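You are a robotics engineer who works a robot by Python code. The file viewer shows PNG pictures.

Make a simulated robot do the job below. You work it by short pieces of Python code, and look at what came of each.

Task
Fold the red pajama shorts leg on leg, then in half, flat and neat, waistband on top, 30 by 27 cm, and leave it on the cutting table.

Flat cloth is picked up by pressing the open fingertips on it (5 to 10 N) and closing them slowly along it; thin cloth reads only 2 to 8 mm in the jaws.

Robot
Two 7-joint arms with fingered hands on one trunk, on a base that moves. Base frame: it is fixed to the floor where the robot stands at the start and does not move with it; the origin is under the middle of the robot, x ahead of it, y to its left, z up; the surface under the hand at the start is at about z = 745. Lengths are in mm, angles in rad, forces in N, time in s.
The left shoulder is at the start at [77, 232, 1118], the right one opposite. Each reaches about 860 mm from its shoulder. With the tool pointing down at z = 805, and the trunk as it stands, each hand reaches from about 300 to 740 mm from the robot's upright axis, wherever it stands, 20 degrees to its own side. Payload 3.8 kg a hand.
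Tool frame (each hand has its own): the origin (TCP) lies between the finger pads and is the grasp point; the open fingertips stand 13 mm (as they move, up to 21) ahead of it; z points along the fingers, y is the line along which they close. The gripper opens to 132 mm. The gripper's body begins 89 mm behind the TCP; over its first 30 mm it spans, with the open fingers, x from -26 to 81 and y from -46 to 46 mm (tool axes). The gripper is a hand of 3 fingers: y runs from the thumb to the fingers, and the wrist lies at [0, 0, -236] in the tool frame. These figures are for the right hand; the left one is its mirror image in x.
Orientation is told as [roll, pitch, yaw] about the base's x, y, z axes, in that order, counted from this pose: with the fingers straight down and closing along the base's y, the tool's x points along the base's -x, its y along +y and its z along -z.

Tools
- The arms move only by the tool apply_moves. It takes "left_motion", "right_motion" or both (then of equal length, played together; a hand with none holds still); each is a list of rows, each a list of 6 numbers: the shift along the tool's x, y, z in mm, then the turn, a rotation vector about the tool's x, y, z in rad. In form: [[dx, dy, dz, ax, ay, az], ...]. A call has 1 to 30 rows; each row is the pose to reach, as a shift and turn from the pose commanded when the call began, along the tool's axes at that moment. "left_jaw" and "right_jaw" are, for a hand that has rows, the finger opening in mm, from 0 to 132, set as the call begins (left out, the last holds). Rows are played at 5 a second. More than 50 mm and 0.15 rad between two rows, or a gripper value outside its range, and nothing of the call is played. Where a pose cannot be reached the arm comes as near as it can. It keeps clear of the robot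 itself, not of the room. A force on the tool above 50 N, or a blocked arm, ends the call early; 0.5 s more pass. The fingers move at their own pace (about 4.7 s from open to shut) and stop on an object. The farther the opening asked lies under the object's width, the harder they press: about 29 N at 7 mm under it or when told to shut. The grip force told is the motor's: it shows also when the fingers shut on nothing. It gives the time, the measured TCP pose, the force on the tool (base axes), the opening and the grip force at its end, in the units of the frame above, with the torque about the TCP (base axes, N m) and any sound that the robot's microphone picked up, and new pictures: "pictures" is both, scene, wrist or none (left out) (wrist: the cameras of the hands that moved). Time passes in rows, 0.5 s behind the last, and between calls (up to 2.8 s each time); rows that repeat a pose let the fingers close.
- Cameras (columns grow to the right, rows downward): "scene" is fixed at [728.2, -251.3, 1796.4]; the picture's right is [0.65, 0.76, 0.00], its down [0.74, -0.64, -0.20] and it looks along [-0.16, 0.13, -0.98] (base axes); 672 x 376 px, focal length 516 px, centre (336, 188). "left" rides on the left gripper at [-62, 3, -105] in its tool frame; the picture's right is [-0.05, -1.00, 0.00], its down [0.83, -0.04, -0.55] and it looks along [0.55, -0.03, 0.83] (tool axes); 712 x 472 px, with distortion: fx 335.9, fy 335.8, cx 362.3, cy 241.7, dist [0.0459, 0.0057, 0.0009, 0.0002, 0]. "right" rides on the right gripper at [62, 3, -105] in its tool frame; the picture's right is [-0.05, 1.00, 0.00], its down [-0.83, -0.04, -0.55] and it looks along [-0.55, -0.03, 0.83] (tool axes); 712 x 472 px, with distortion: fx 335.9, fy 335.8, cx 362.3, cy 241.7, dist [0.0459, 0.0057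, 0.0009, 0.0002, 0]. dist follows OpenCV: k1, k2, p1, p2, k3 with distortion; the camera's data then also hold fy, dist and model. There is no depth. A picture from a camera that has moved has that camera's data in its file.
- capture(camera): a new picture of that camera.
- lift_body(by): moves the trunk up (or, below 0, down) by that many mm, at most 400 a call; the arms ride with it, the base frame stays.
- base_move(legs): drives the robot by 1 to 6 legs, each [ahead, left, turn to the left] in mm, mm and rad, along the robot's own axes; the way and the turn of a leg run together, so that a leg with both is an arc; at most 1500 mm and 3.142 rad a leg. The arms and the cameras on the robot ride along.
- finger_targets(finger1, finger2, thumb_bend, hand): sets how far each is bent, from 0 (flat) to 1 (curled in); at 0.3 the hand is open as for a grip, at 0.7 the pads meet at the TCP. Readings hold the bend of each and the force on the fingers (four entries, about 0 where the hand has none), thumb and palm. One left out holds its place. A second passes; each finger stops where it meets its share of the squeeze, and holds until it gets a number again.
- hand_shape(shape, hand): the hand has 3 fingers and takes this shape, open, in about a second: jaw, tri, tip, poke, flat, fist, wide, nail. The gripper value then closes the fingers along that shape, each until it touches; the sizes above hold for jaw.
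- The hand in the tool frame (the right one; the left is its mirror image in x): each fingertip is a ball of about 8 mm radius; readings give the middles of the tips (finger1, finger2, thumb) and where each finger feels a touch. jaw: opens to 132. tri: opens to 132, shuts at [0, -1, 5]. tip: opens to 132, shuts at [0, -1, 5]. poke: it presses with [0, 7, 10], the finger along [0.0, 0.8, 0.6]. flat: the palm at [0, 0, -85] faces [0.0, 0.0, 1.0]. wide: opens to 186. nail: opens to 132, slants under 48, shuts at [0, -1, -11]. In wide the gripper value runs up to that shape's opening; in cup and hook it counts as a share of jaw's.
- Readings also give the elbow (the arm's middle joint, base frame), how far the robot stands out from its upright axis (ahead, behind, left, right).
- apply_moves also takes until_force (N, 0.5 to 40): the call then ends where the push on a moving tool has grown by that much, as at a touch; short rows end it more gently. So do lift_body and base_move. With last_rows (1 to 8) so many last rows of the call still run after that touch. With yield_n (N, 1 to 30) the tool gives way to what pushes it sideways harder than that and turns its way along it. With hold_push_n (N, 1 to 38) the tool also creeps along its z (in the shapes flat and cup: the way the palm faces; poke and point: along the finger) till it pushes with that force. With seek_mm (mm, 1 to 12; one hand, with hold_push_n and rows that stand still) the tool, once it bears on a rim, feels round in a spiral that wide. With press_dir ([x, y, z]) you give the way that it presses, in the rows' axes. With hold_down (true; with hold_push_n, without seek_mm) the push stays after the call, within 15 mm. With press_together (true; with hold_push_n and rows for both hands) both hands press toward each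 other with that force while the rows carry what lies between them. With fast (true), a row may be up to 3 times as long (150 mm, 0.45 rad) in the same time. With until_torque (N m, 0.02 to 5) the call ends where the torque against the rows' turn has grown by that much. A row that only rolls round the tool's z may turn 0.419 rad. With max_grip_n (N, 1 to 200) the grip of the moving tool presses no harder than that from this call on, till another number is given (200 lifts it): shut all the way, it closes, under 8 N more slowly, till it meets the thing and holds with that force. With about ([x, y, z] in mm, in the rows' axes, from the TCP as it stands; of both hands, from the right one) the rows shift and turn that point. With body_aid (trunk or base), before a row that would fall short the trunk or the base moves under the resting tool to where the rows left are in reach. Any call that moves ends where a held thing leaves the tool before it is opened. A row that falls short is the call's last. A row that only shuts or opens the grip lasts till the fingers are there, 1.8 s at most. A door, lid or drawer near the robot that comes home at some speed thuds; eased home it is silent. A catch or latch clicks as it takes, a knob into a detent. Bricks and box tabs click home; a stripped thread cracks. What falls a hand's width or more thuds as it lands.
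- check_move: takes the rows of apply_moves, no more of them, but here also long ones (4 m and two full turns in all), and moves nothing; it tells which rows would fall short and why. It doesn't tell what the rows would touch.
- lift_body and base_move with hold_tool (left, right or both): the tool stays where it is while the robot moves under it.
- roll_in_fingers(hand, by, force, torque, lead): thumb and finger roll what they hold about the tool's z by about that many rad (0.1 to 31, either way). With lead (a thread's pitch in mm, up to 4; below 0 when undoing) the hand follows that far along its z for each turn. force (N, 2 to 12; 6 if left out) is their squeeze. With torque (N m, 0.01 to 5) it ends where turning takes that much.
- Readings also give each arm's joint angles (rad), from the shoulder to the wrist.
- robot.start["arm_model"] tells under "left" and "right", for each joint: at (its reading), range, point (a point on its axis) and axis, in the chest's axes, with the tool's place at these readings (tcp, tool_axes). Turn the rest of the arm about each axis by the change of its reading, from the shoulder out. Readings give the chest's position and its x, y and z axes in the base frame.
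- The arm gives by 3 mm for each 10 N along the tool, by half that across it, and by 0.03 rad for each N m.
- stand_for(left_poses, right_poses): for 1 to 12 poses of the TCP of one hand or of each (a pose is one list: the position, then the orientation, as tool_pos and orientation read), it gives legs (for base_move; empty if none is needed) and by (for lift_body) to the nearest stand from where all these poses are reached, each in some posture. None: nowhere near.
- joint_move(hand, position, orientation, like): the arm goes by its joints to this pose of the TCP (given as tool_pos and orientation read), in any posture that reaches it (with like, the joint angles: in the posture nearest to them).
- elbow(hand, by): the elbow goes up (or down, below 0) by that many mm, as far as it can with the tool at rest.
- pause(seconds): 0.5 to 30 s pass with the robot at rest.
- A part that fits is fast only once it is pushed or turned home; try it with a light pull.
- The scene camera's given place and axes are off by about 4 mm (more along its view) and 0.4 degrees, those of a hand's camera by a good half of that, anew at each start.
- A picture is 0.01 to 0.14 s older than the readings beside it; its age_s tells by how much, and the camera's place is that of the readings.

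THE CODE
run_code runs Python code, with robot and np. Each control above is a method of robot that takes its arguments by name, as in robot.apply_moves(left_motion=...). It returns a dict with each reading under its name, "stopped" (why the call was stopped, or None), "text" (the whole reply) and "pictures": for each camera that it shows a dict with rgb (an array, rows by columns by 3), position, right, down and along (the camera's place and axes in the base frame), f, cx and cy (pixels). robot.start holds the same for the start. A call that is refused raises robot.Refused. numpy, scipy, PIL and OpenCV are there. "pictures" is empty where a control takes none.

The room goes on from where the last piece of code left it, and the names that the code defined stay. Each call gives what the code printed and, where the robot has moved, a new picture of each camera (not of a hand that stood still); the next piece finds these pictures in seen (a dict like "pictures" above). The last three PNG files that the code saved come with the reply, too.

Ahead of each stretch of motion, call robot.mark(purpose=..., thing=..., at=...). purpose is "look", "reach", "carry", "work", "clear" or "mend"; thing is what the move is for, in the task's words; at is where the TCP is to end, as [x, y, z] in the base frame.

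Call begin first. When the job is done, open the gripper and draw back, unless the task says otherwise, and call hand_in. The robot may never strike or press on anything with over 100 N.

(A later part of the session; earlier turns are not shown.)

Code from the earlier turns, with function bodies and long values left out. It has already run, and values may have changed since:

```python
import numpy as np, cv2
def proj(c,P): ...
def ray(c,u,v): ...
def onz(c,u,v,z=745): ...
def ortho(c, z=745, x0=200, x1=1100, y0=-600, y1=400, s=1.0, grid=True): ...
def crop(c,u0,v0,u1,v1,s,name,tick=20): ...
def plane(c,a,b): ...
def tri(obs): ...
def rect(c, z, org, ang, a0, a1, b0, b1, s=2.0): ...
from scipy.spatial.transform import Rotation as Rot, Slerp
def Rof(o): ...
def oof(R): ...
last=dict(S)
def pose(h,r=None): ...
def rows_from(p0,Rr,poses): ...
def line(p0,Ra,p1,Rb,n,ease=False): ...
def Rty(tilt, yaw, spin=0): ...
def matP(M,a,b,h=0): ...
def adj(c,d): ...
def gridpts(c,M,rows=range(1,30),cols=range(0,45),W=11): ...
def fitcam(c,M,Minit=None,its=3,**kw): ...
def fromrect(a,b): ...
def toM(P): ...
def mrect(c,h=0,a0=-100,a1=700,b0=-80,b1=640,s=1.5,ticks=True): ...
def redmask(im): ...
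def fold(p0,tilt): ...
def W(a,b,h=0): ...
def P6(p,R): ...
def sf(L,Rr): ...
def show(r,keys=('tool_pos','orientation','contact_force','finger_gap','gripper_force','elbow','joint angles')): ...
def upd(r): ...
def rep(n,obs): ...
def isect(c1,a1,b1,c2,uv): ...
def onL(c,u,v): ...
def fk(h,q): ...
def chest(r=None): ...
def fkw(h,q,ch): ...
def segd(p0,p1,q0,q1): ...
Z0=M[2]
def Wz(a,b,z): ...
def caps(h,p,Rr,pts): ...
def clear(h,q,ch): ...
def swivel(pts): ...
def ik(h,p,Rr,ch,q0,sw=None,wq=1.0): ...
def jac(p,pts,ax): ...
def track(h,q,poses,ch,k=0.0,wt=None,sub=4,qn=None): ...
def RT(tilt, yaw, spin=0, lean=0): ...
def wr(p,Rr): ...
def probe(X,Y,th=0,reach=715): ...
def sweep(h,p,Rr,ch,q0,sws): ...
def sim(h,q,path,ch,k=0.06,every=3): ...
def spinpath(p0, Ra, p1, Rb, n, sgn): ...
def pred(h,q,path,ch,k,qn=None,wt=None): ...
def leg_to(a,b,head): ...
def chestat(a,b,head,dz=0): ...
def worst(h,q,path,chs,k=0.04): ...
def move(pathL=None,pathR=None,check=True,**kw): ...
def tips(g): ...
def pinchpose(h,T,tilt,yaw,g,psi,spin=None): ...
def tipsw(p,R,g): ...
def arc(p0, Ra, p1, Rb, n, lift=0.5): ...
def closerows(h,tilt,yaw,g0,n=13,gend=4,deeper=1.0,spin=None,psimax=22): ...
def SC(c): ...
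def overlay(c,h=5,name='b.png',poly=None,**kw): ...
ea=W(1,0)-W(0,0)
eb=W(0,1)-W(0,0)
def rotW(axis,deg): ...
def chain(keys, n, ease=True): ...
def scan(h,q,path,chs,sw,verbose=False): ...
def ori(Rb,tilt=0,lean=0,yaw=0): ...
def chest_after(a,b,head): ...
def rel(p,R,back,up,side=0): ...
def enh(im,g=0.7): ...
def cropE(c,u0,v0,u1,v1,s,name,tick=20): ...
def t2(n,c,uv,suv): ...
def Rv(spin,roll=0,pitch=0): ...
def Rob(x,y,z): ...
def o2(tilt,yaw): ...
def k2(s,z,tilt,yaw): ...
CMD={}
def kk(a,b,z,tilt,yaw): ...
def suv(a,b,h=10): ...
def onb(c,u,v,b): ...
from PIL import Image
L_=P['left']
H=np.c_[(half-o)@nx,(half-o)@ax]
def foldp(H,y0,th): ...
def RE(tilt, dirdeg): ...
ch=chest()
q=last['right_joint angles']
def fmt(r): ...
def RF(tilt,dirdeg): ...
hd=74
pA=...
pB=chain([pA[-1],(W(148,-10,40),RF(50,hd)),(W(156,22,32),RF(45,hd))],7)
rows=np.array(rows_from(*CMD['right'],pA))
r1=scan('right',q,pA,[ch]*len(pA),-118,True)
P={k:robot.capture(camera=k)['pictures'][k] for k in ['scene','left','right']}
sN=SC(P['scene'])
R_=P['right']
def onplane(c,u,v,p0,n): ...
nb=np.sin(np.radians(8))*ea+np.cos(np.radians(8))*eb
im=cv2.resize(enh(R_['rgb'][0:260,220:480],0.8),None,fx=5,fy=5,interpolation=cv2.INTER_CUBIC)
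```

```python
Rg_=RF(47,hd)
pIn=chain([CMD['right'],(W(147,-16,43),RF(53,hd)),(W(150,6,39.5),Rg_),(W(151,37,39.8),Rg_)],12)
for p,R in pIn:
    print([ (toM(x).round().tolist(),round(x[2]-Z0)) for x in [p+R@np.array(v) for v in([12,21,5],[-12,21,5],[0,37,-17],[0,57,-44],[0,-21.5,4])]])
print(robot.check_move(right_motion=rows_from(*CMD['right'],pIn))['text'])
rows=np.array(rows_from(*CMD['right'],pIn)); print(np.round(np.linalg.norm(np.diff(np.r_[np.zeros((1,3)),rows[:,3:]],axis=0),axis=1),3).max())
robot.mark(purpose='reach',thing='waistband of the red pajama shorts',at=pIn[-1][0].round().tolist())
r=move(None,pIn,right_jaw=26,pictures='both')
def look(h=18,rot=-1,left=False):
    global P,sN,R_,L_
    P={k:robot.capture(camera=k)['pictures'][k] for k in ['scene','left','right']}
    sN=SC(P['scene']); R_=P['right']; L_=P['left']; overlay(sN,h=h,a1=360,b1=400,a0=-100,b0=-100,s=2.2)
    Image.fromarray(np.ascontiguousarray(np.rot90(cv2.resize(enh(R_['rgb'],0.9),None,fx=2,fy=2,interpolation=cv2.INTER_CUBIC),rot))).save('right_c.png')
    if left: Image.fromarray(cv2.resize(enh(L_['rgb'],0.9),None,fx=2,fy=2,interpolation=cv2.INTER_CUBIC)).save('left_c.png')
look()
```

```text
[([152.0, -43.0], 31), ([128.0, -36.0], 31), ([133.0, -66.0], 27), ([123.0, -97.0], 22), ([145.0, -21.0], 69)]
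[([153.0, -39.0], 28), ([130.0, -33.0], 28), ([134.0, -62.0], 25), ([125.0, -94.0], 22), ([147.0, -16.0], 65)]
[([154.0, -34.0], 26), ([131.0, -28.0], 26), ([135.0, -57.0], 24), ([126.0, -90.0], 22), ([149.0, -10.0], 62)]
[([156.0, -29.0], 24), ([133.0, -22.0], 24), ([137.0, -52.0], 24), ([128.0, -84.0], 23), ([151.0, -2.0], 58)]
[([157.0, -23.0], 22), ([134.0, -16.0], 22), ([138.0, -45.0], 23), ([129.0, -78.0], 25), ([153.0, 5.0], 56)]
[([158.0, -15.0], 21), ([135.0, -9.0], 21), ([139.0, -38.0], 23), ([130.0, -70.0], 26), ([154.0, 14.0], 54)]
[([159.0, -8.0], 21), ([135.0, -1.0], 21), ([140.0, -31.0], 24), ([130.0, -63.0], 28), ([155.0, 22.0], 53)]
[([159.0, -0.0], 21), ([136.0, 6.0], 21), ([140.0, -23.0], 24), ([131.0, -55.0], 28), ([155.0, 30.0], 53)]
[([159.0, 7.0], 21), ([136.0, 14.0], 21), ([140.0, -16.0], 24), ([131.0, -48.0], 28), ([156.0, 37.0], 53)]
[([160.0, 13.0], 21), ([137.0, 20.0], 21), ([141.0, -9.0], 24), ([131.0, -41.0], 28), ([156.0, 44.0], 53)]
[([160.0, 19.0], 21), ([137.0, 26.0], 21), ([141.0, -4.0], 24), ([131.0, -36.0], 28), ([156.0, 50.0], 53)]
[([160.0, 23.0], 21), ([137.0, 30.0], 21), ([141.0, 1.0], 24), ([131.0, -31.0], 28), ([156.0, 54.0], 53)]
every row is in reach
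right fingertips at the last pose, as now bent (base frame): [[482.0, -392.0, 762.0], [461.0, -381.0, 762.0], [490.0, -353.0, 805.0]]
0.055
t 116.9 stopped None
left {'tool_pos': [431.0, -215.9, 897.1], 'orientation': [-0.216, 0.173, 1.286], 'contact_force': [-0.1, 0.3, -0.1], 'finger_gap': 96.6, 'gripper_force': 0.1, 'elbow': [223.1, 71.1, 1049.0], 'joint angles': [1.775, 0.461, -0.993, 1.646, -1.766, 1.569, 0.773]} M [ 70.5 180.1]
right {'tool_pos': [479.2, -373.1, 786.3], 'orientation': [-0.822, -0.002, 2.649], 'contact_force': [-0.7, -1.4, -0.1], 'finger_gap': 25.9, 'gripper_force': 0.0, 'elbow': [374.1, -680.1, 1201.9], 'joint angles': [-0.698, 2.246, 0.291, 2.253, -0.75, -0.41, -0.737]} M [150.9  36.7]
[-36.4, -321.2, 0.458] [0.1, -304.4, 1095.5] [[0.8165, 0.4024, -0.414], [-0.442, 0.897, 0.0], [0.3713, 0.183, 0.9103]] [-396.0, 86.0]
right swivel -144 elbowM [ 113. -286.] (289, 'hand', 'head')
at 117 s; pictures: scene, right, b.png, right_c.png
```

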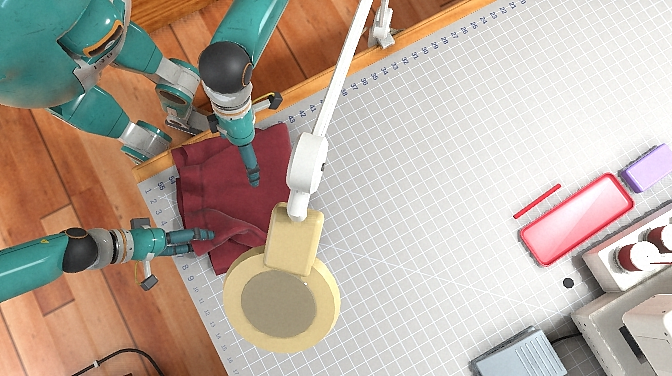

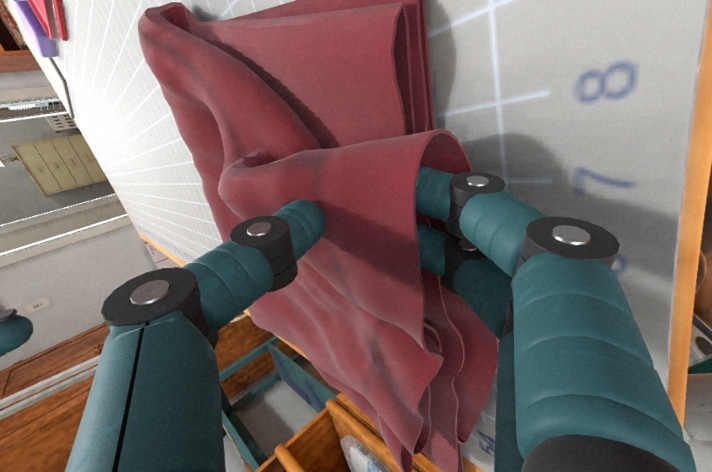

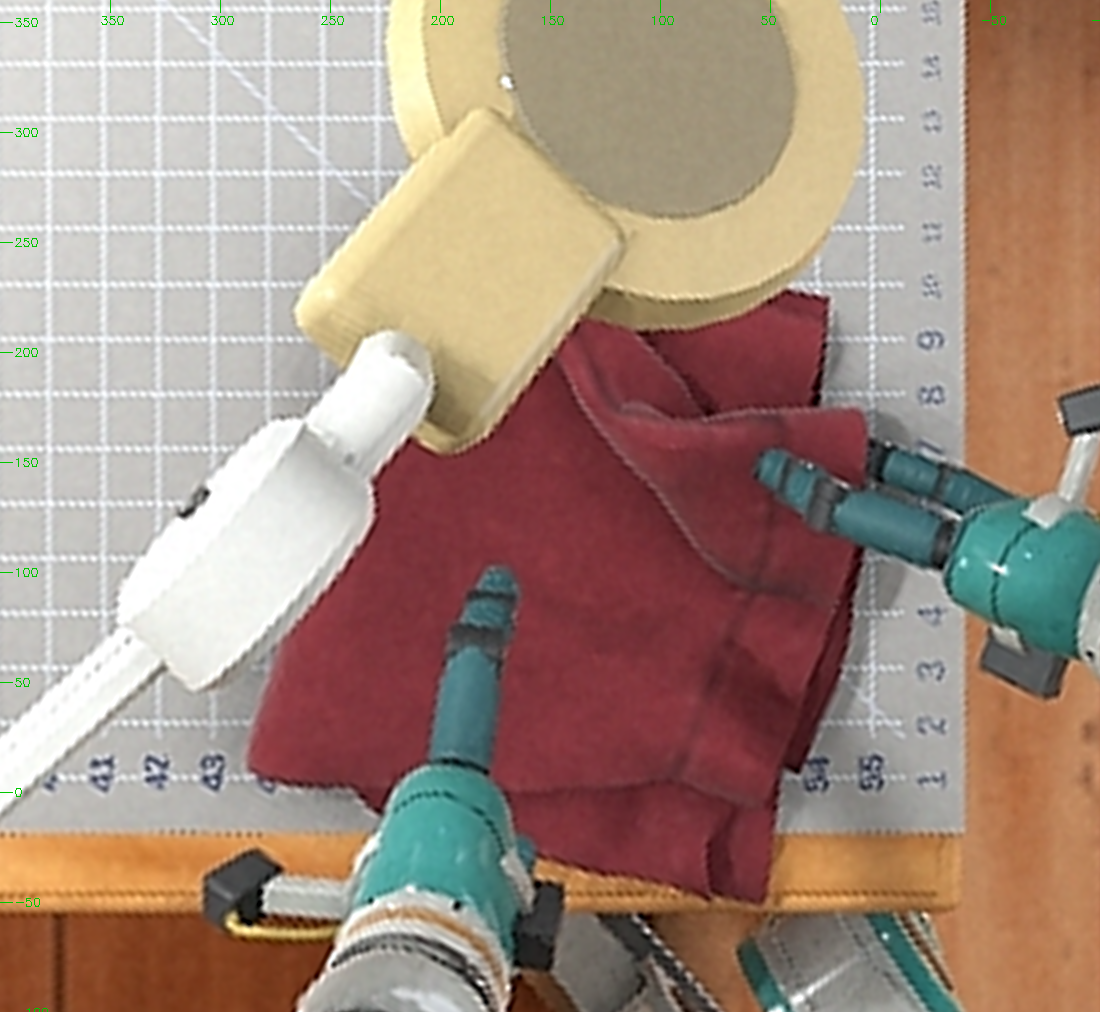

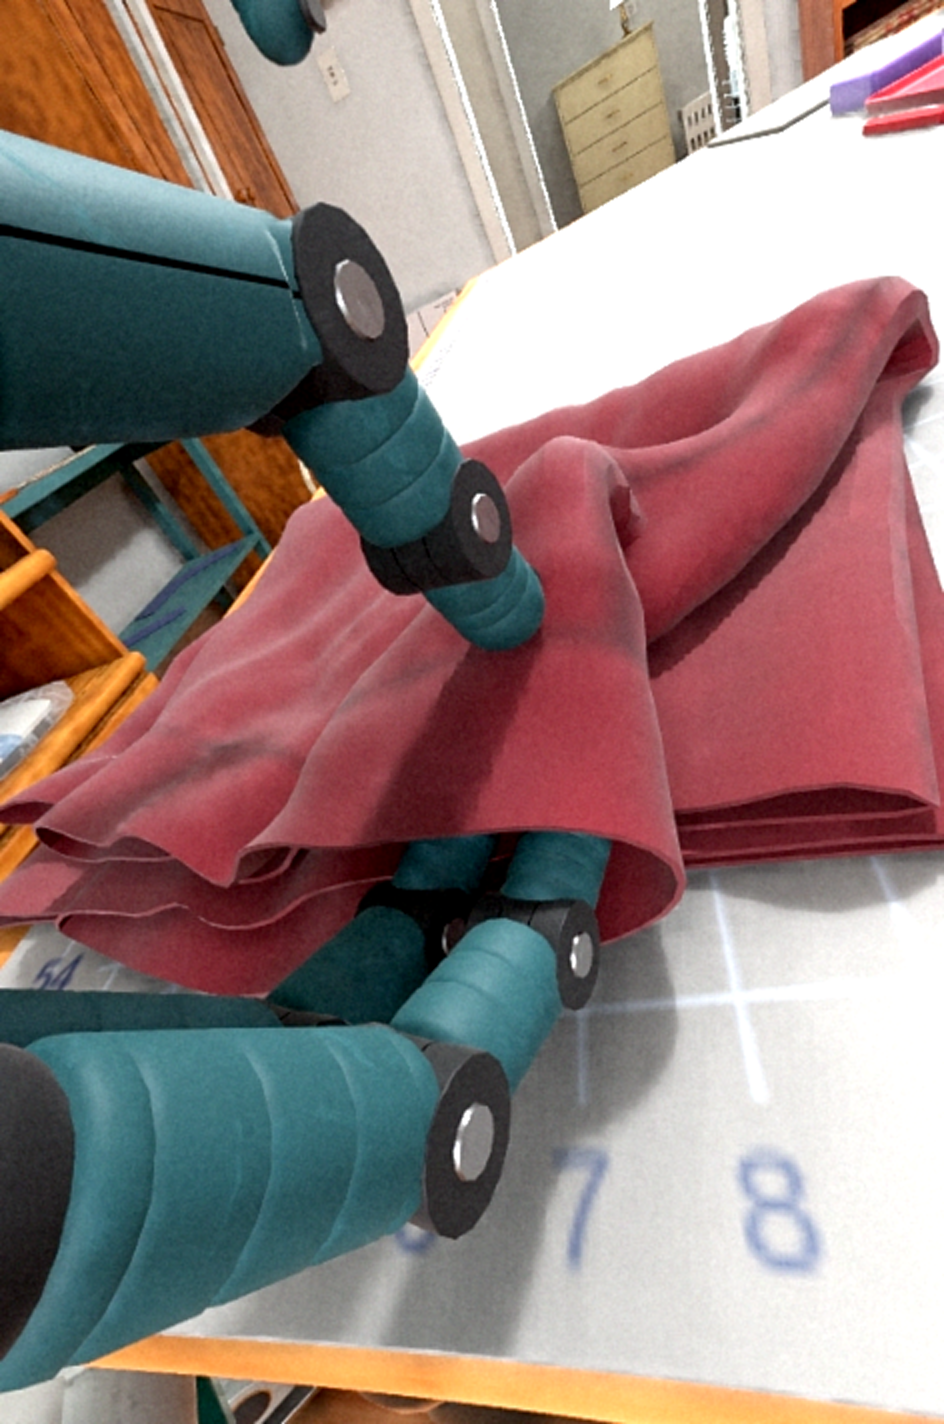

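```python
p0,Ra=CMD['right']
pP=[(p0,Ra)]*7+chain([CMD['right'],(W(160,18,60),RF(49,hd)),(W(188,2,68),RF(52,hd))],9)
print(robot.check_move(right_motion=rows_from(*CMD['right'],pP+chain([pP[-1],(W(196,45,70),RF(54,hd)),(W(192,35,40),RF(54,hd))],8)))['text'])
robot.mark(purpose='work',thing='red pajama shorts',at=pP[-1][0].round().tolist())
r=move(None,pP,right_jaw=0,pictures='both')
look(left=True)
```

```text
every row is in reach
right fingertips at the last pose, as now bent (base frame): [[525.0, -397.0, 767.0], [504.0, -385.0, 767.0], [526.0, -369.0, 802.0]]
t 125.2 stopped None
left {'tool_pos': [431.1, -215.8, 897.1], 'orientation': [-0.216, 0.173, 1.286], 'contact_force': [0.0, 0.3, 0.0], 'finger_gap': 96.6, 'gripper_force': 0.0, 'elbow': [223.1, 71.1, 1049.0], 'joint angles': [1.775, 0.461, -0.993, 1.646, -1.766, 1.569, 0.773]} M [ 70.5 180.2]
right {'tool_pos': [508.0, -415.0, 813.9], 'orientation': [-0.906, -0.001, 2.648], 'contact_force': [-0.7, -0.7, -0.7], 'finger_gap': 0.0, 'gripper_force': 29.0, 'elbow': [322.0, -751.3, 1183.9], 'joint angles': [0.117, 1.974, -0.443, 2.229, -1.208, -0.192, -0.449]} M [187.9   1.9]
[-36.4, -321.2, 0.458] [0.2, -304.4, 1095.5] [[0.8165, 0.4024, -0.414], [-0.442, 0.897, 0.0001], [0.3714, 0.1829, 0.9103]] [-396.0, 86.0]
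right swivel -134 elbowM [  77. -366.] (277, 'hand', 'head')
at 125 s; pictures: scene, right, b.png, right_c.png, left_c.png
```

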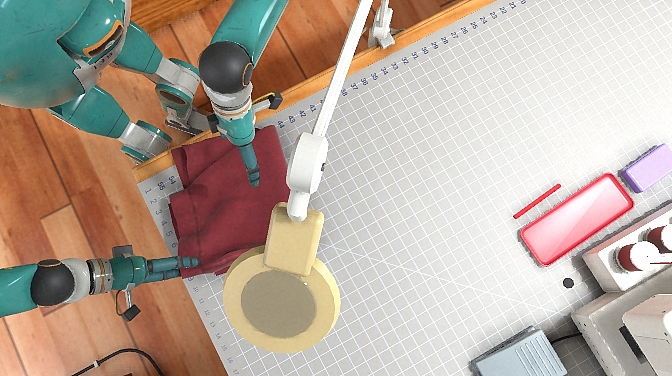

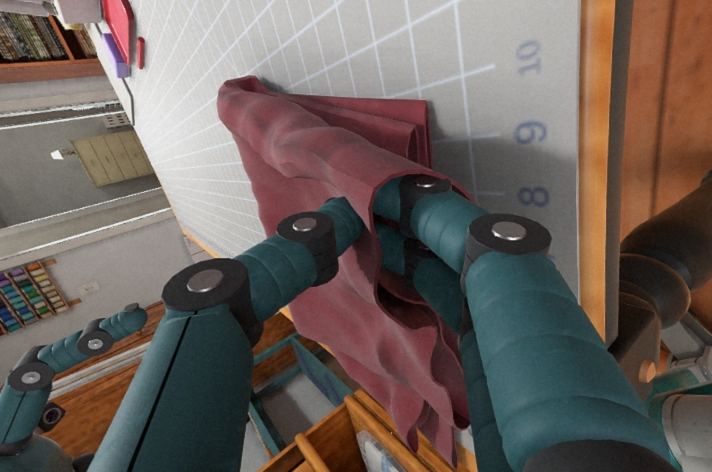

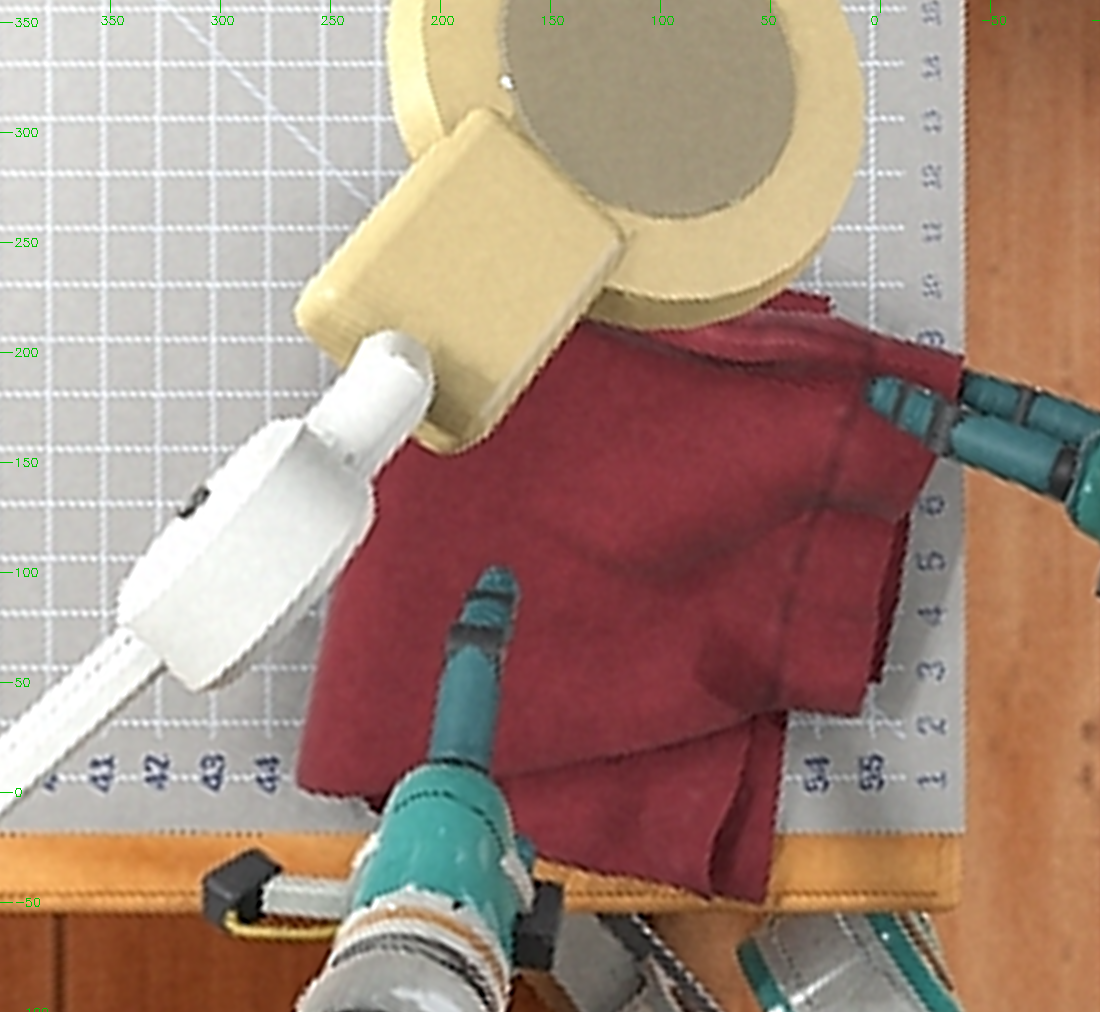

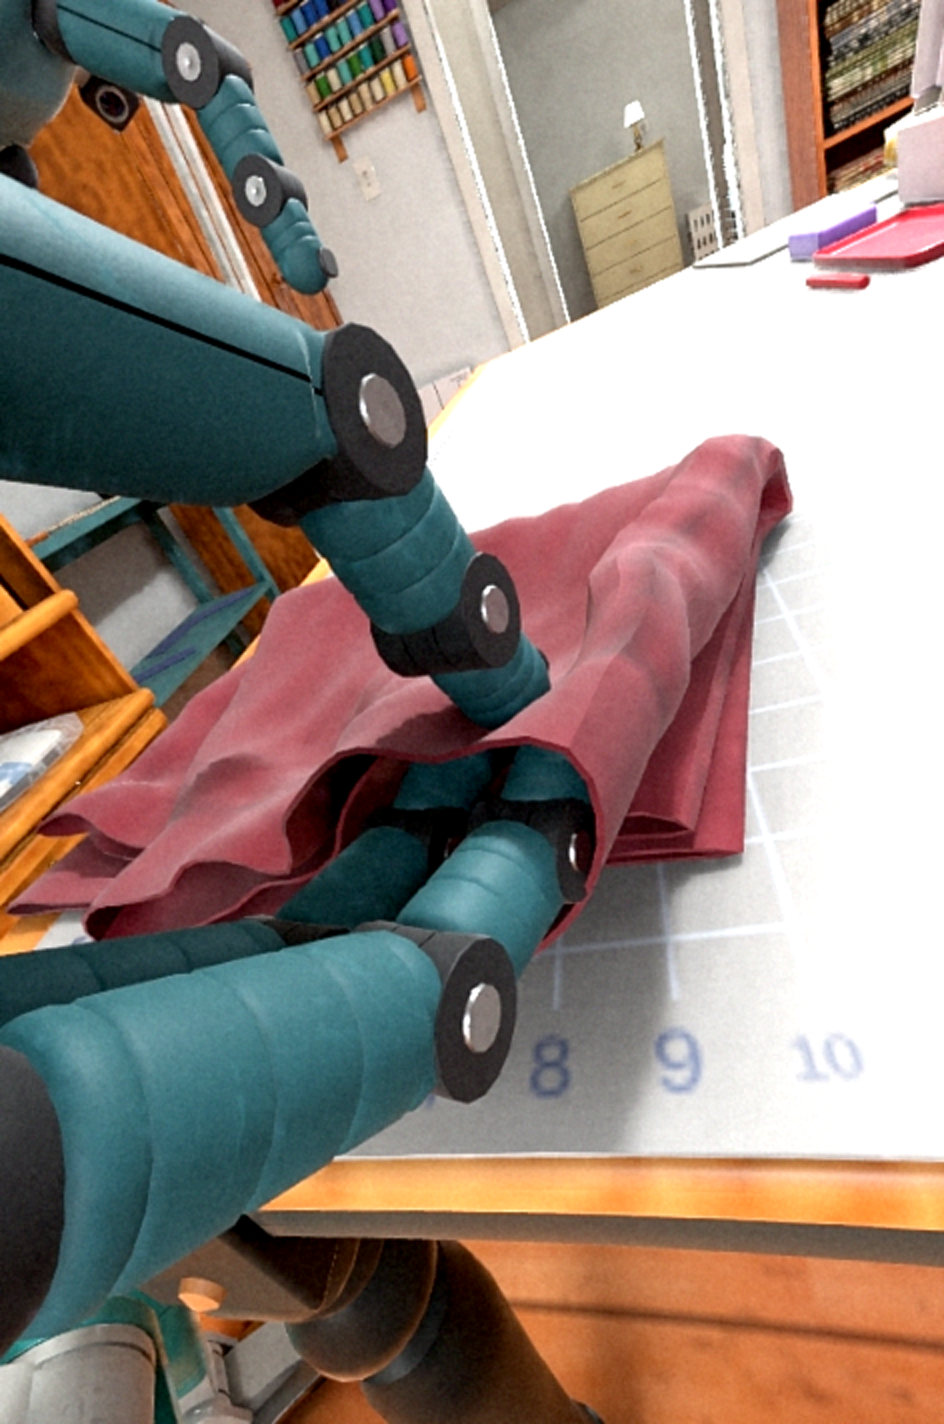

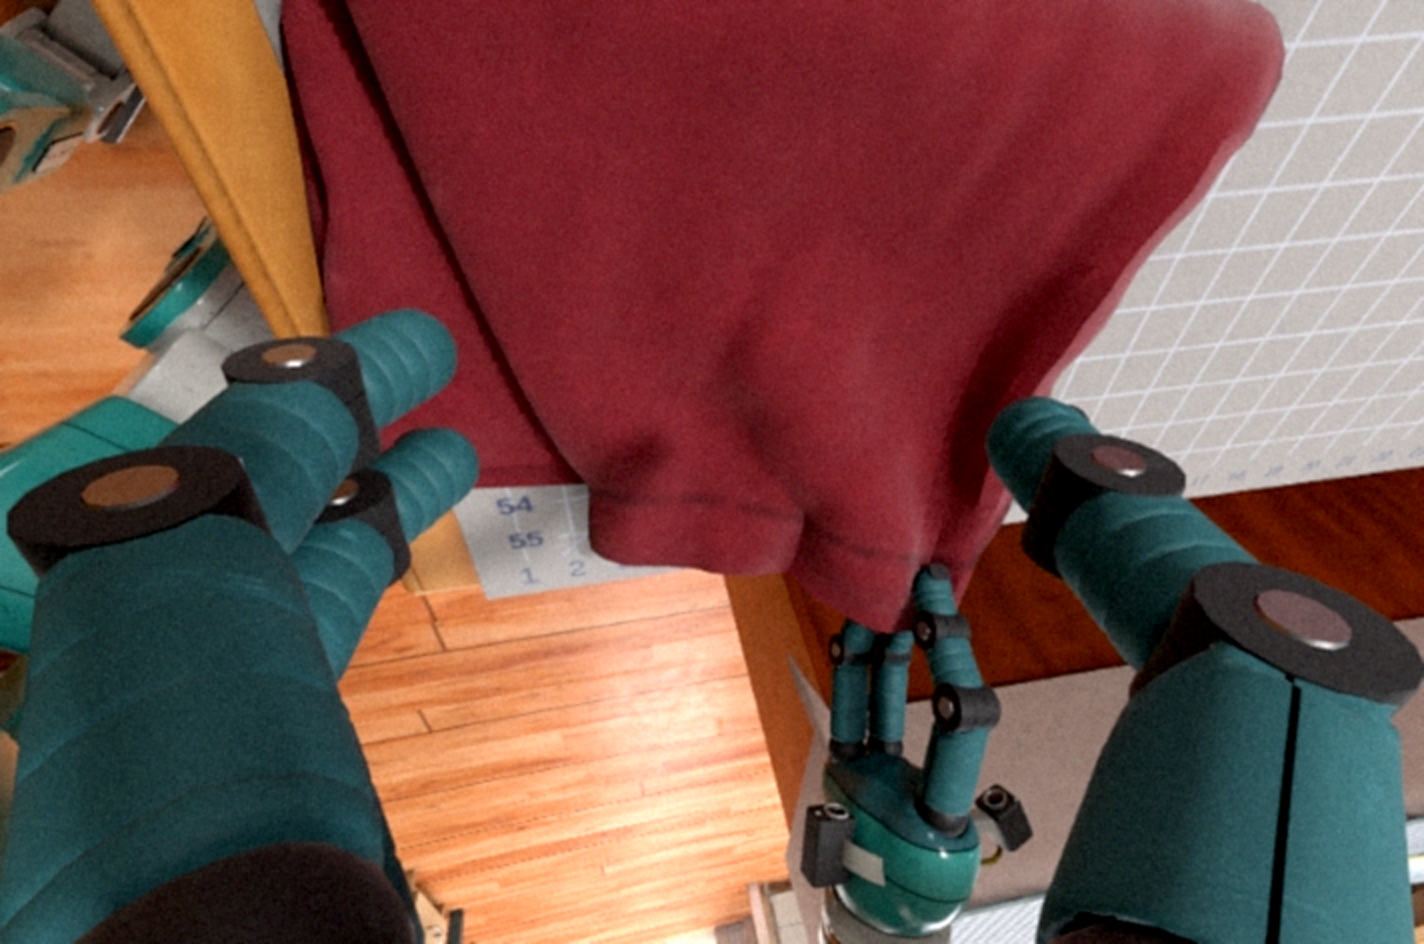

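```python
pQ=chain([CMD['right'],(W(188,3,54),RF(54,73)),(W(189,14,44),RF(55,72)),(W(193,42,42),RF(55,70))],12)
for p,R in pQ[2::3]:
    print([ (toM(x).round().tolist(),round(x[2]-Z0)) for x in [p+R@np.array(v) for v in([12,8,5],[0,27,-15],[0,52,-42])]])
print(scan('right',last['right_joint angles'],pQ,[chest()]*12,-130,True))
robot.mark(purpose='work',thing='red pajama shorts',at=pQ[-1][0].round().tolist())
r=move(None,pQ,pictures='both')
look(left=True)
```

```text
[([199.0, -1.0], 46), ([180.0, -24.0], 43), ([169.0, -59.0], 39)]
[([200.0, 10.0], 35), ([180.0, -13.0], 31), ([169.0, -47.0], 26)]
[([202.0, 25.0], 33), ([182.0, 3.0], 29), ([170.0, -32.0], 24)]
[([204.0, 37.0], 33), ([184.0, 16.0], 28), ([171.0, -18.0], 23)]
    [188.   2.] 811 el [  77. -374.] 1173 wr [ 136. -178.] 955 (280, 'hand', 'head') [ 1.16  1.94 -1.51  2.26 -1.17 -0.17 -0.57]
    [188.   2.] 807 el [  79. -372.] 1170 wr [ 134. -179.] 949 (284, 'hand', 'head') [ 1.66  1.93 -2.04  2.25 -1.22 -0.2  -0.56]
    [188.   3.] 802 el [  76. -379.] 1158 wr [ 133. -180.] 942 (289, 'hand', 'head') [ 0.08  1.89 -0.41  2.21 -1.1  -0.19 -0.62]
    [188.   4.] 798 el [  78. -380.] 1151 wr [ 131. -179.] 936 (293, 'hand', 'head') [ 0.21  1.87 -0.55  2.22 -1.08 -0.21 -0.66]
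    [188.   8.] 793 el [  82. -377.] 1146 wr [ 130. -175.] 930 (295, 'hand', 'head') [ 0.47  1.85 -0.82  2.22 -1.03 -0.23 -0.72]
    [189.  14.] 790 el [  87. -372.] 1142 wr [ 129. -170.] 926 (295, 'hand', 'head') [ 0.69  1.84 -1.05  2.23 -1.   -0.25 -0.76]
    [190.  19.] 790 el [  91. -368.] 1142 wr [ 128. -165.] 925 (294, 'hand', 'head') [ 0.88  1.83 -1.24  2.23 -0.94 -0.27 -0.81]
    [190.  24.] 789 el [  96. -363.] 1142 wr [ 128. -159.] 925 (292, 'hand', 'head') [ 1.04  1.82 -1.41  2.24 -0.9  -0.29 -0.85]
    [191.  29.] 789 el [ 100. -358.] 1141 wr [ 127. -154.] 924 (290, 'hand', 'head') [ 1.18  1.81 -1.56  2.24 -0.86 -0.31 -0.89]
    [192.  34.] 789 el [ 104. -353.] 1141 wr [ 127. -148.] 924 (288, 'hand', 'head') [ 1.29  1.8  -1.67  2.24 -0.82 -0.32 -0.91]
    [192.  38.] 788 el [ 107. -348.] 1142 wr [ 127. -144.] 924 (286, 'hand', 'head') [ 1.37  1.78 -1.75  2.24 -0.8  -0.34 -0.93]
    [193.  42.] 788 el [ 110. -344.] 1142 wr [ 127. -140.] 924 (284, 'hand', 'head') [ 1.43  1.77 -1.8   2.24 -0.78 -0.35 -0.94]
(array([ 1.42650956,  1.77113925, -1.8005814 ,  2.23639687, -0.77573577,
       -0.34888433, -0.94144197]), (280, 'hand', 'head'), np.float64(0.0), 1000000000)
t 127.9 stopped None
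left {'tool_pos': [431.1, -215.8, 897.1], 'orientation': [-0.216, 0.173, 1.286], 'contact_force': [-0.1, 0.3, -0.1], 'finger_gap': 96.6, 'gripper_force': 0.1, 'elbow': [223.1, 71.1, 1049.0], 'joint angles': [1.775, 0.461, -0.993, 1.646, -1.766, 1.569, 0.773]} M [ 70.5 180.2]
right {'tool_pos': [521.0, -377.4, 788.2], 'orientation': [-0.96, 0.0, 2.583], 'contact_force': [-0.9, -1.7, -0.2], 'finger_gap': 0.0, 'gripper_force': 29.6, 'elbow': [335.9, -760.0, 1111.1], 'joint angles': [0.604, 1.737, -0.871, 2.224, -0.4, -0.258, -1.346]} M [192.7  41.4]
[-36.4, -321.2, 0.458] [0.1, -304.4, 1095.5] [[0.8166, 0.4024, -0.4139], [-0.442, 0.897, 0.0], [0.3713, 0.1829, 0.9103]] [-396.0, 86.0]
right swivel -121 elbowM [  93. -372.] (284, 'hand', 'head')
at 128 s; pictures: scene, right, b.png, right_c.png, left_c.png
```

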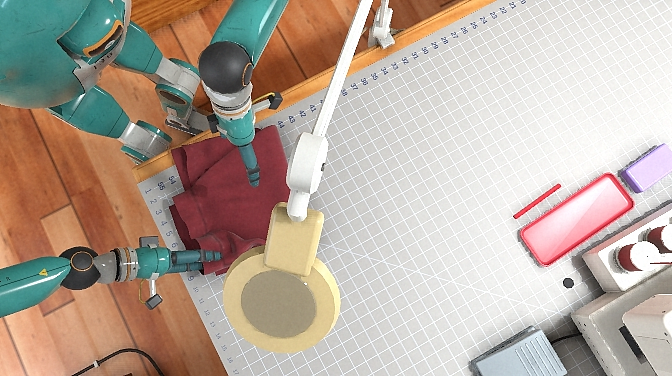

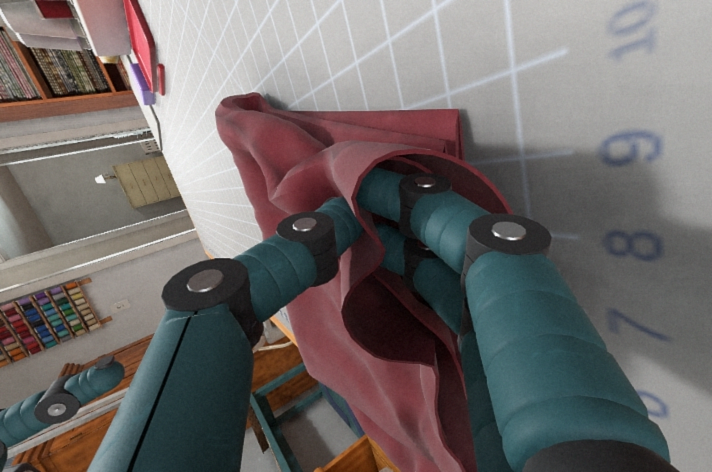

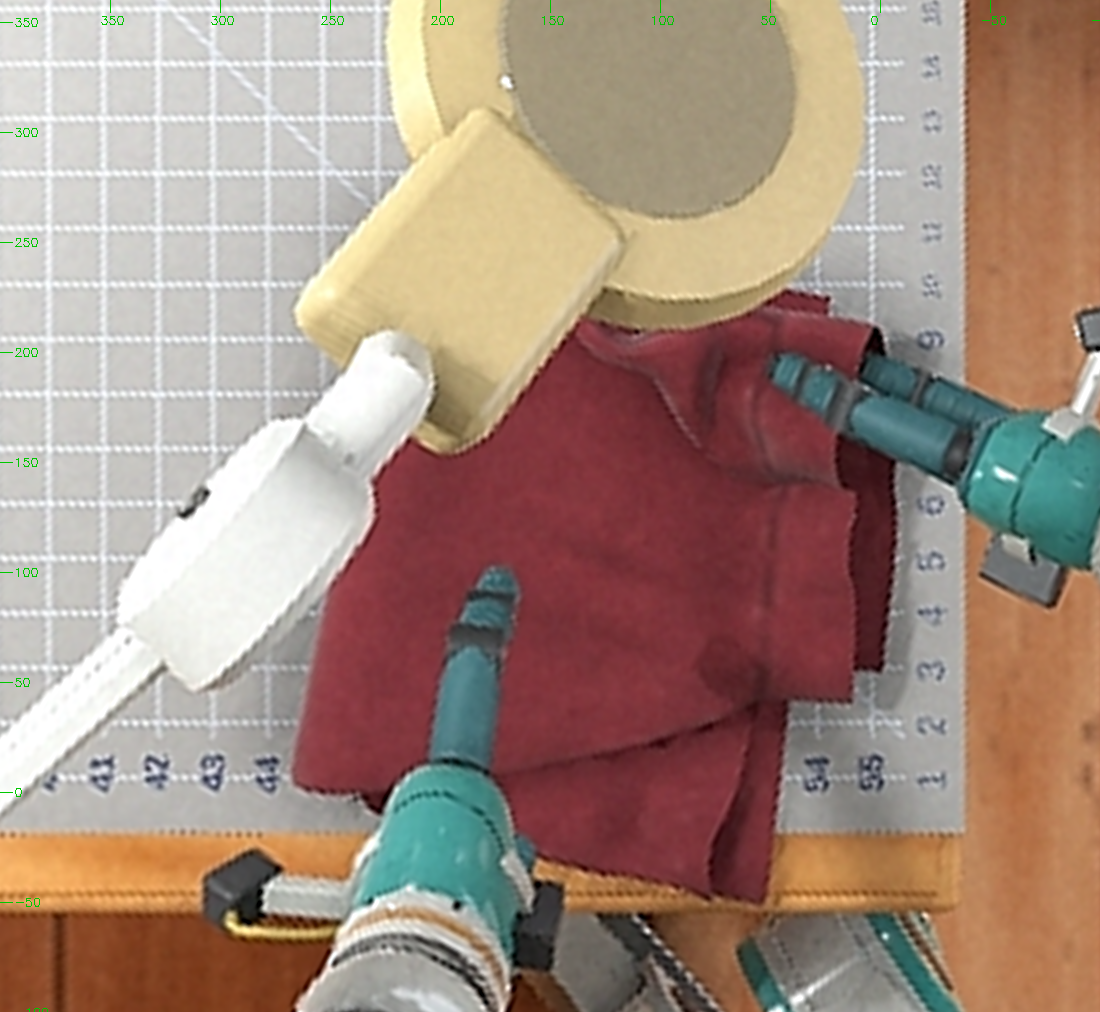

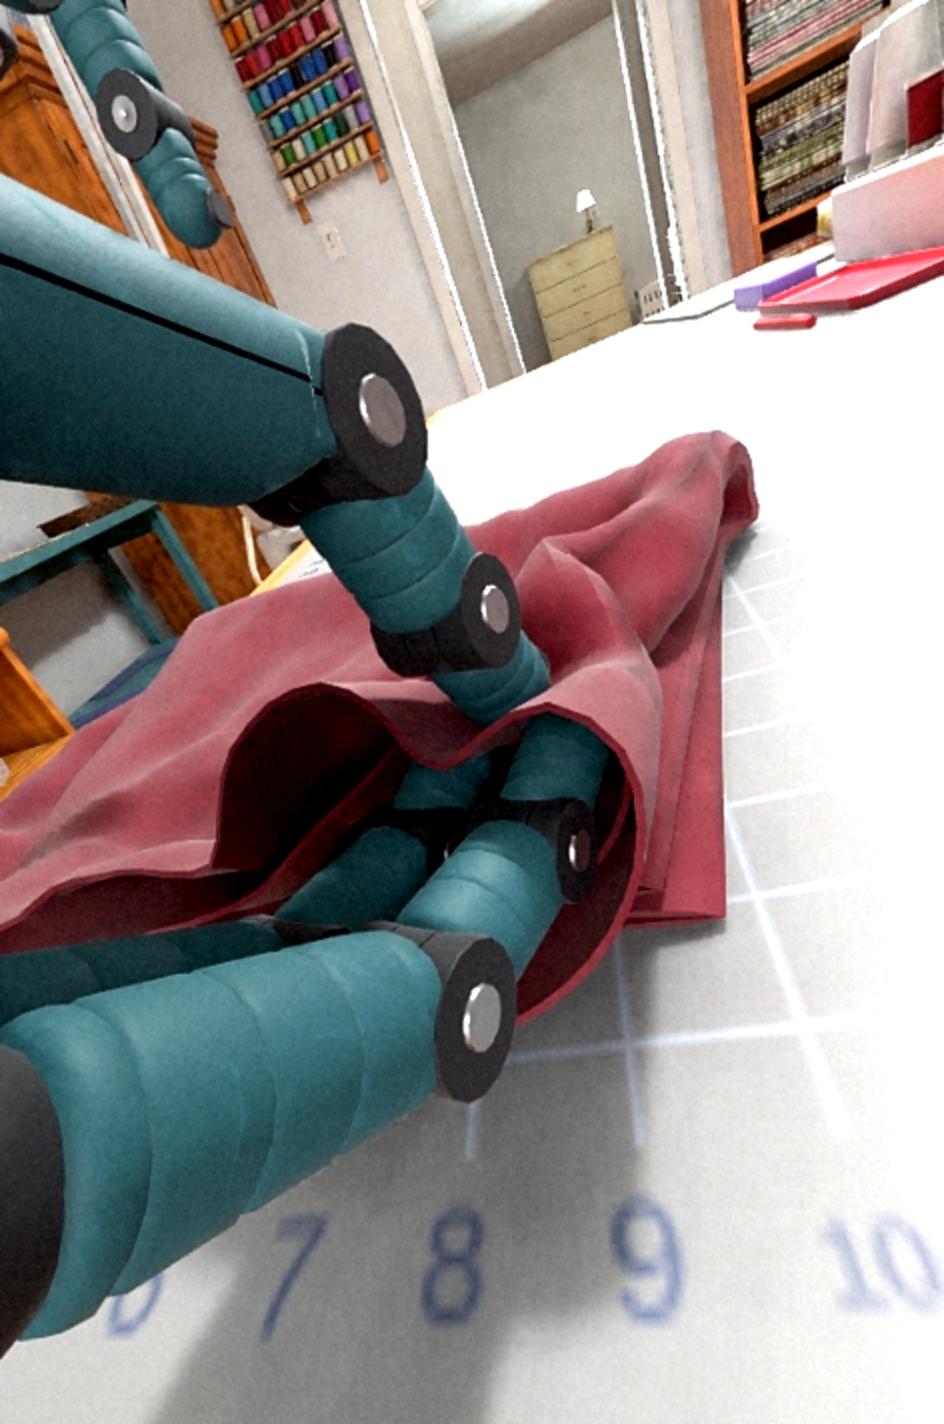

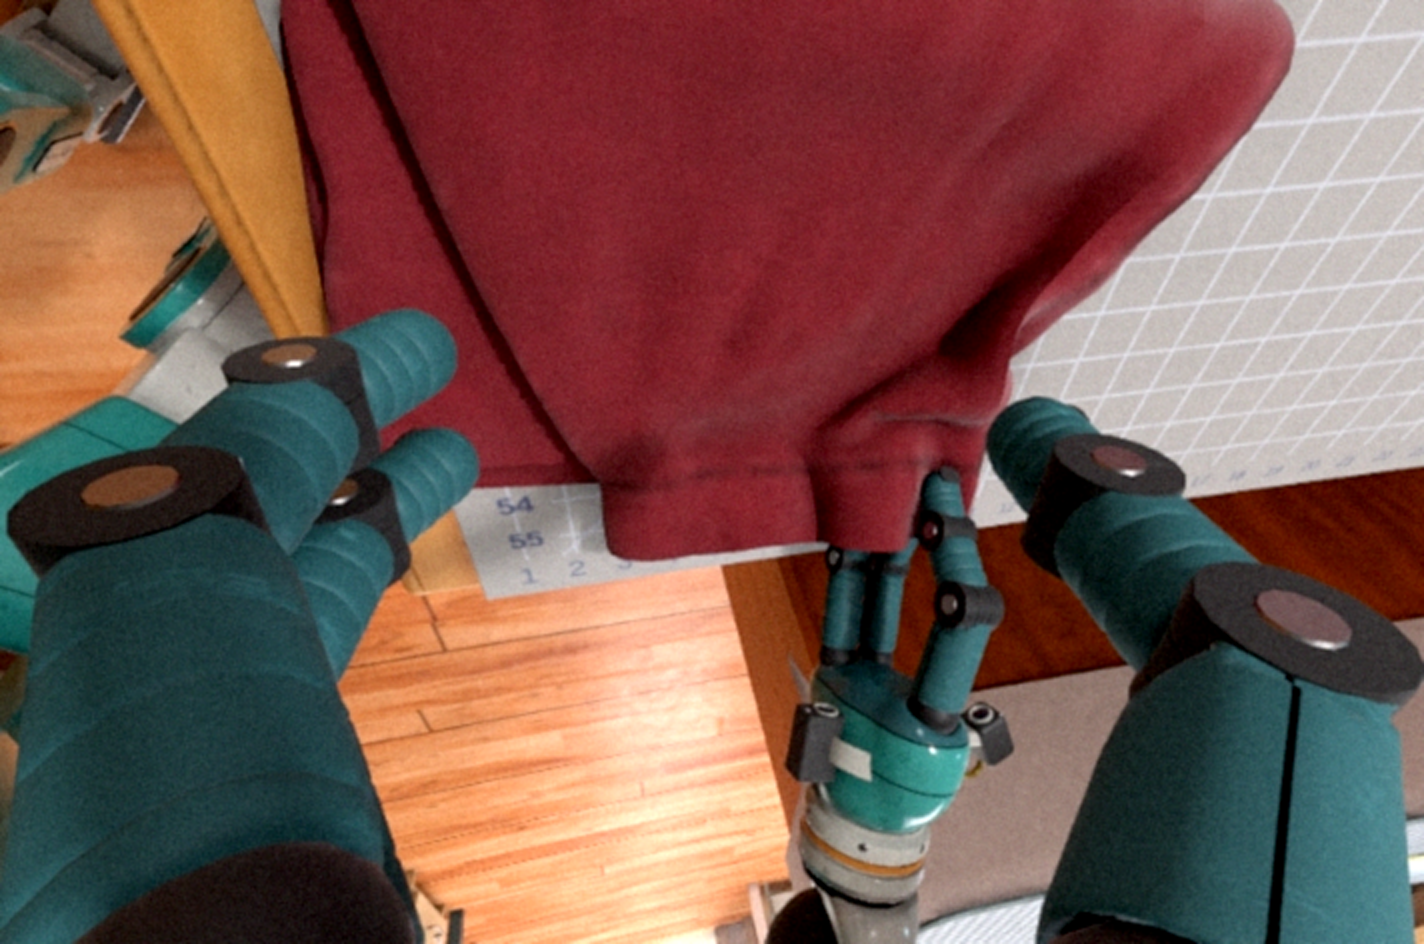

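```python
from matplotlib.path import Path as MP
```

```text
Traceback (most recent call last):
  File "code95", line 2, in <module>
    from matplotlib.path import Path as MP
ModuleNotFoundError: No module named 'matplotlib'
at 128 s; pictures: none, as the robot has not moved
```

```python
m=np.zeros((520,360),np.uint8); cv2.fillPoly(m,[np.round(H+[340,10]).astype(np.int32)],1)
yy,xx=np.nonzero(m); G=np.c_[xx-340,yy-10].astype(float)[::7]
def fold2(G,y0,th,loss=7):
    n=np.array([np.sin(np.radians(th)),np.cos(np.radians(th))]); d=(G-np.array([-140,y0]))@n
    q=G-2*np.maximum(d,0)[:,None]*n; dd=(q-np.array([-140,y0]))@n
    return q-np.maximum(dd+loss,0)[:,None]*n
def ext(q,ang):
    c,s=np.cos(np.radians(ang)),np.sin(np.radians(ang)); return np.ptp(q@[c,-s]).round(),np.ptp(q@[s,c]).round()
for th,y0 in((0,239),(0,230),(0,222),(3,239),(5,245),(5,239),(5,230),(5,222),(7,239),(7,230),(10,239)):
  for loss in(0,7):
    q=fold2(G,y0,th,loss); w,v=np.linalg.eigh(np.cov(q.T)); ang=np.degrees(np.arctan2(-v[1,1],v[0,1]))%180
    rc=cv2.minAreaRect(q.astype(np.float32)); mm=np.zeros((500,500),np.uint8)
    hull=cv2.convexHull(q.astype(np.float32))
    print(th,y0,loss,'pca',round(ang),ext(q,ang),'minrect',np.round(sorted(rc[1])[::-1]),'fill',round(cv2.contourArea(hull)/rc[1][0]/rc[1][1],2))
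q=fold2(G,239,0,0); print([(a,ext(q,a)) for a in(0,2,4,6,8,10,15)])
```

```text
0 239 0 pca 179 (np.float64(320.0), np.float64(247.0)) minrect [315. 241.] fill 0.96
0 239 7 pca 179 (np.float64(320.0), np.float64(240.0)) minrect [315. 234.] fill 0.96
0 230 0 pca 5 (np.float64(315.0), np.float64(262.0)) minrect [315. 249.] fill 0.95
0 230 7 pca 5 (np.float64(315.0), np.float64(255.0)) minrect [315. 242.] fill 0.95
0 222 0 pca 10 (np.float64(329.0), np.float64(284.0)) minrect [315. 257.] fill 0.94
0 222 7 pca 10 (np.float64(329.0), np.float64(278.0)) minrect [315. 250.] fill 0.94
3 239 0 pca 0 (np.float64(313.0), np.float64(259.0)) minrect [303. 250.] fill 0.95
3 239 7 pca 0 (np.float64(313.0), np.float64(252.0)) minrect [303. 243.] fill 0.95
5 245 0 pca 177 (np.float64(327.0), np.float64(278.0)) minrect [296. 261.] fill 0.93
5 245 7 pca 177 (np.float64(326.0), np.float64(272.0)) minrect [296. 254.] fill 0.93
5 239 0 pca 1 (np.float64(311.0), np.float64(268.0)) minrect [296. 255.] fill 0.95
5 239 7 pca 1 (np.float64(311.0), np.float64(261.0)) minrect [296. 248.] fill 0.96
5 230 0 pca 7 (np.float64(295.0), np.float64(260.0)) minrect [293. 261.] fill 0.95
5 230 7 pca 7 (np.float64(295.0), np.float64(254.0)) minrect [293. 254.] fill 0.94
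5 222 0 pca 12 (np.float64(295.0), np.float64(273.0)) minrect [291. 269.] fill 0.93
5 222 7 pca 12 (np.float64(295.0), np.float64(266.0)) minrect [291. 262.] fill 0.93
7 239 0 pca 1 (np.float64(310.0), np.float64(278.0)) minrect [294. 260.] fill 0.95
7 239 7 pca 1 (np.float64(310.0), np.float64(271.0)) minrect [294. 254.] fill 0.95
7 230 0 pca 6 (np.float64(295.0), np.float64(267.0)) minrect [291. 265.] fill 0.95
7 230 7 pca 6 (np.float64(295.0), np.float64(260.0)) minrect [291. 258.] fill 0.95
10 239 0 pca 1 (np.float64(311.0), np.float64(292.0)) minrect [291. 267.] fill 0.95
10 239 7 pca 1 (np.float64(310.0), np.float64(285.0)) minrect [291. 261.] fill 0.95
[(0, (np.float64(315.0), np.float64(241.0))), (2, (np.float64(315.0), np.float64(252.0))), (4, (np.float64(314.0), np.float64(262.0))), (6, (np.float64(316.0), np.float64(272.0))), (8, (np.float64(320.0), np.float64(282.0))), (10, (np.float64(324.0), np.float64(291.0))), (15, (np.float64(332.0), np.float64(313.0)))]
at 128 s; pictures: none, as the robot has not moved
```

```python
ch=chest(); qL=last['left_joint angles']; qR=last['right_joint angles']
def handpts(h,p,R,g):
    sx=1 if h=='right' else -1
    S=[([0,-(g/2+8.5),4],8),([0,-(g/2+22),-17],11),([0,-(g/2+42),-45],12),([0,-38,-92],12)]
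    for x in(-12,12): S+=[([x,g/2+8,5],8),([x,g/2+22,-17],11),([x,g/2+42,-45],12),([x,38,-92],12)]
    S+=[([0,y,z],28) for y in(-18,18) for z in(-110,-135)]+[([0,0,z],32) for z in(-165,-195)]+[([0,0,-236],48)]
    S+=[([sx*64,0,-108],18),([-sx*44,0,-110],14),([-sx*44,0,-132],14)]
    return np.array([p+R@np.array(v,float) for v,_ in S]),np.array([r for _,r in S])
def hh(pl,gl,pr,gr):
    A,ra=handpts('left',*pl,gl); B,rb=handpts('right',*pr,gr)
    D=np.linalg.norm(A[:,None]-B[None],axis=2)-ra[:,None]-rb[None]; i=np.unravel_index(D.argmin(),D.shape); return round(D.min()),int(i[0]),int(i[1])
for t in(0,8,14):
  for hdr in(70,80):
    RLp=RT(t,-93,180,0)
    print(t,hdr,hh((W(88,21,19),RLp),38,(W(193,42,42),RF(55,hdr)),0),tipsw(W(88,21,19),RLp,38))
RLp=RT(9,-93,180,0)
aL=chain([CMD['left'],(W(84,60,85),RT(10,-93,180,4)),(W(88,24,45),RLp)],10)
r0=scan('left',qL,aL,[ch]*10,65); print(fmt(r0))
upL=chain([(W(88,21,19),RLp),(W(92,50,70),RT(11,-95,180,6)),(W(122,185,205),RT(18,-98,180,30)),(W(140,255,205),RT(22,-100,180,38))],16)
for s_ in(40,55,70): print(s_,fmt(scan('left',r0[0],upL,[ch]*16,s_)))
upR=chain([CMD['right'],(W(203,62,85),RF(56,72)),(W(243,180,205),RF(66,74)),(W(256,228,194),RF(70,74))],16)
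for s_ in(-120,-100,-80): print(s_,fmt(scan('right',qR,upR,[ch]*16,s_)))
print(robot.check_move(left_motion=rows_from(*CMD['left'],aL+upL),right_motion=rows_from(*CMD['right'],[CMD['right']]*10+upR))['text'])
print([hh(a,6,b,0)[0] for a,b in zip(upL,upR)])
```

```text
0 70 (10, 20, 21) [([115.5, 19.6], np.float64(761.1)), ([60.4, 10.4], np.float64(760.4)), ([61.7, 34.4], np.float64(760.4))]
0 80 (18, 2, 5) [([115.5, 19.6], np.float64(761.1)), ([60.4, 10.4], np.float64(760.4)), ([61.7, 34.4], np.float64(760.4))]
8 70 (15, 2, 5) [([115.4, 19.0], np.float64(761.1)), ([60.4, 9.9], np.float64(762.1)), ([61.6, 33.6], np.float64(758.8))]
8 80 (18, 2, 5) [([115.4, 19.0], np.float64(761.1)), ([60.4, 9.9], np.float64(762.1)), ([61.6, 33.6], np.float64(758.8))]
14 70 (15, 2, 5) [([115.4, 18.5], np.float64(761.2)), ([60.4, 9.6], np.float64(763.4)), ([61.6, 32.8], np.float64(757.6))]
14 80 (18, 2, 5) [([115.4, 18.5], np.float64(761.2)), ([60.4, 9.6], np.float64(763.4)), ([61.6, 32.8], np.float64(757.6))]
([1.76, -0.09, -1.09, 1.1, -1.9, 1.58, 0.76], (119, 'upper', 'post'), np.float64(0.0), 210)
40 ([1.48, 0.4, -0.44, 1.51, -1.92, 1.5, 0.07], (37, 'fore', 'lamparm'), np.float64(0.0), 166)
55 ([1.57, 0.55, -0.66, 1.52, -1.74, 1.32, 0.12], (37, 'fore', 'lamparm'), np.float64(0.0), 186)
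70 ([1.69, 0.68, -0.89, 1.52, -1.56, 1.13, 0.14], (37, 'fore', 'lamparm'), np.float64(0.0), 210)
-120 ([2.06, 1.47, -2.0, 1.97, -0.65, -0.3, -0.74], (105, 'cam', 'head'), np.float64(0.0), 225)
-100 ([1.39, 1.47, -1.15, 1.97, 0.4, -0.25, -1.98], (105, 'cam', 'head'), np.float64(0.0), 225)
-80 ([0.98, 1.28, -0.57, 1.96, 0.92, -0.45, -2.7], (105, 'cam', 'head'), np.float64(0.5), 222)
every row is in reach
left fingertips at the last pose, as now bent (base frame): [[482.0, -135.0, 909.0], [469.0, -153.0, 917.0], [558.0, -177.0, 985.0]]
right fingertips at the last pose, as now bent (base frame): [[635.0, -211.0, 934.0], [613.0, -200.0, 932.0], [626.0, -203.0, 944.0]]
[29, 35, 41, 47, 50, 53, 58, 62, 67, 72, 75, 76, 78, 79, 81, 83]
at 128 s; pictures: scene
```

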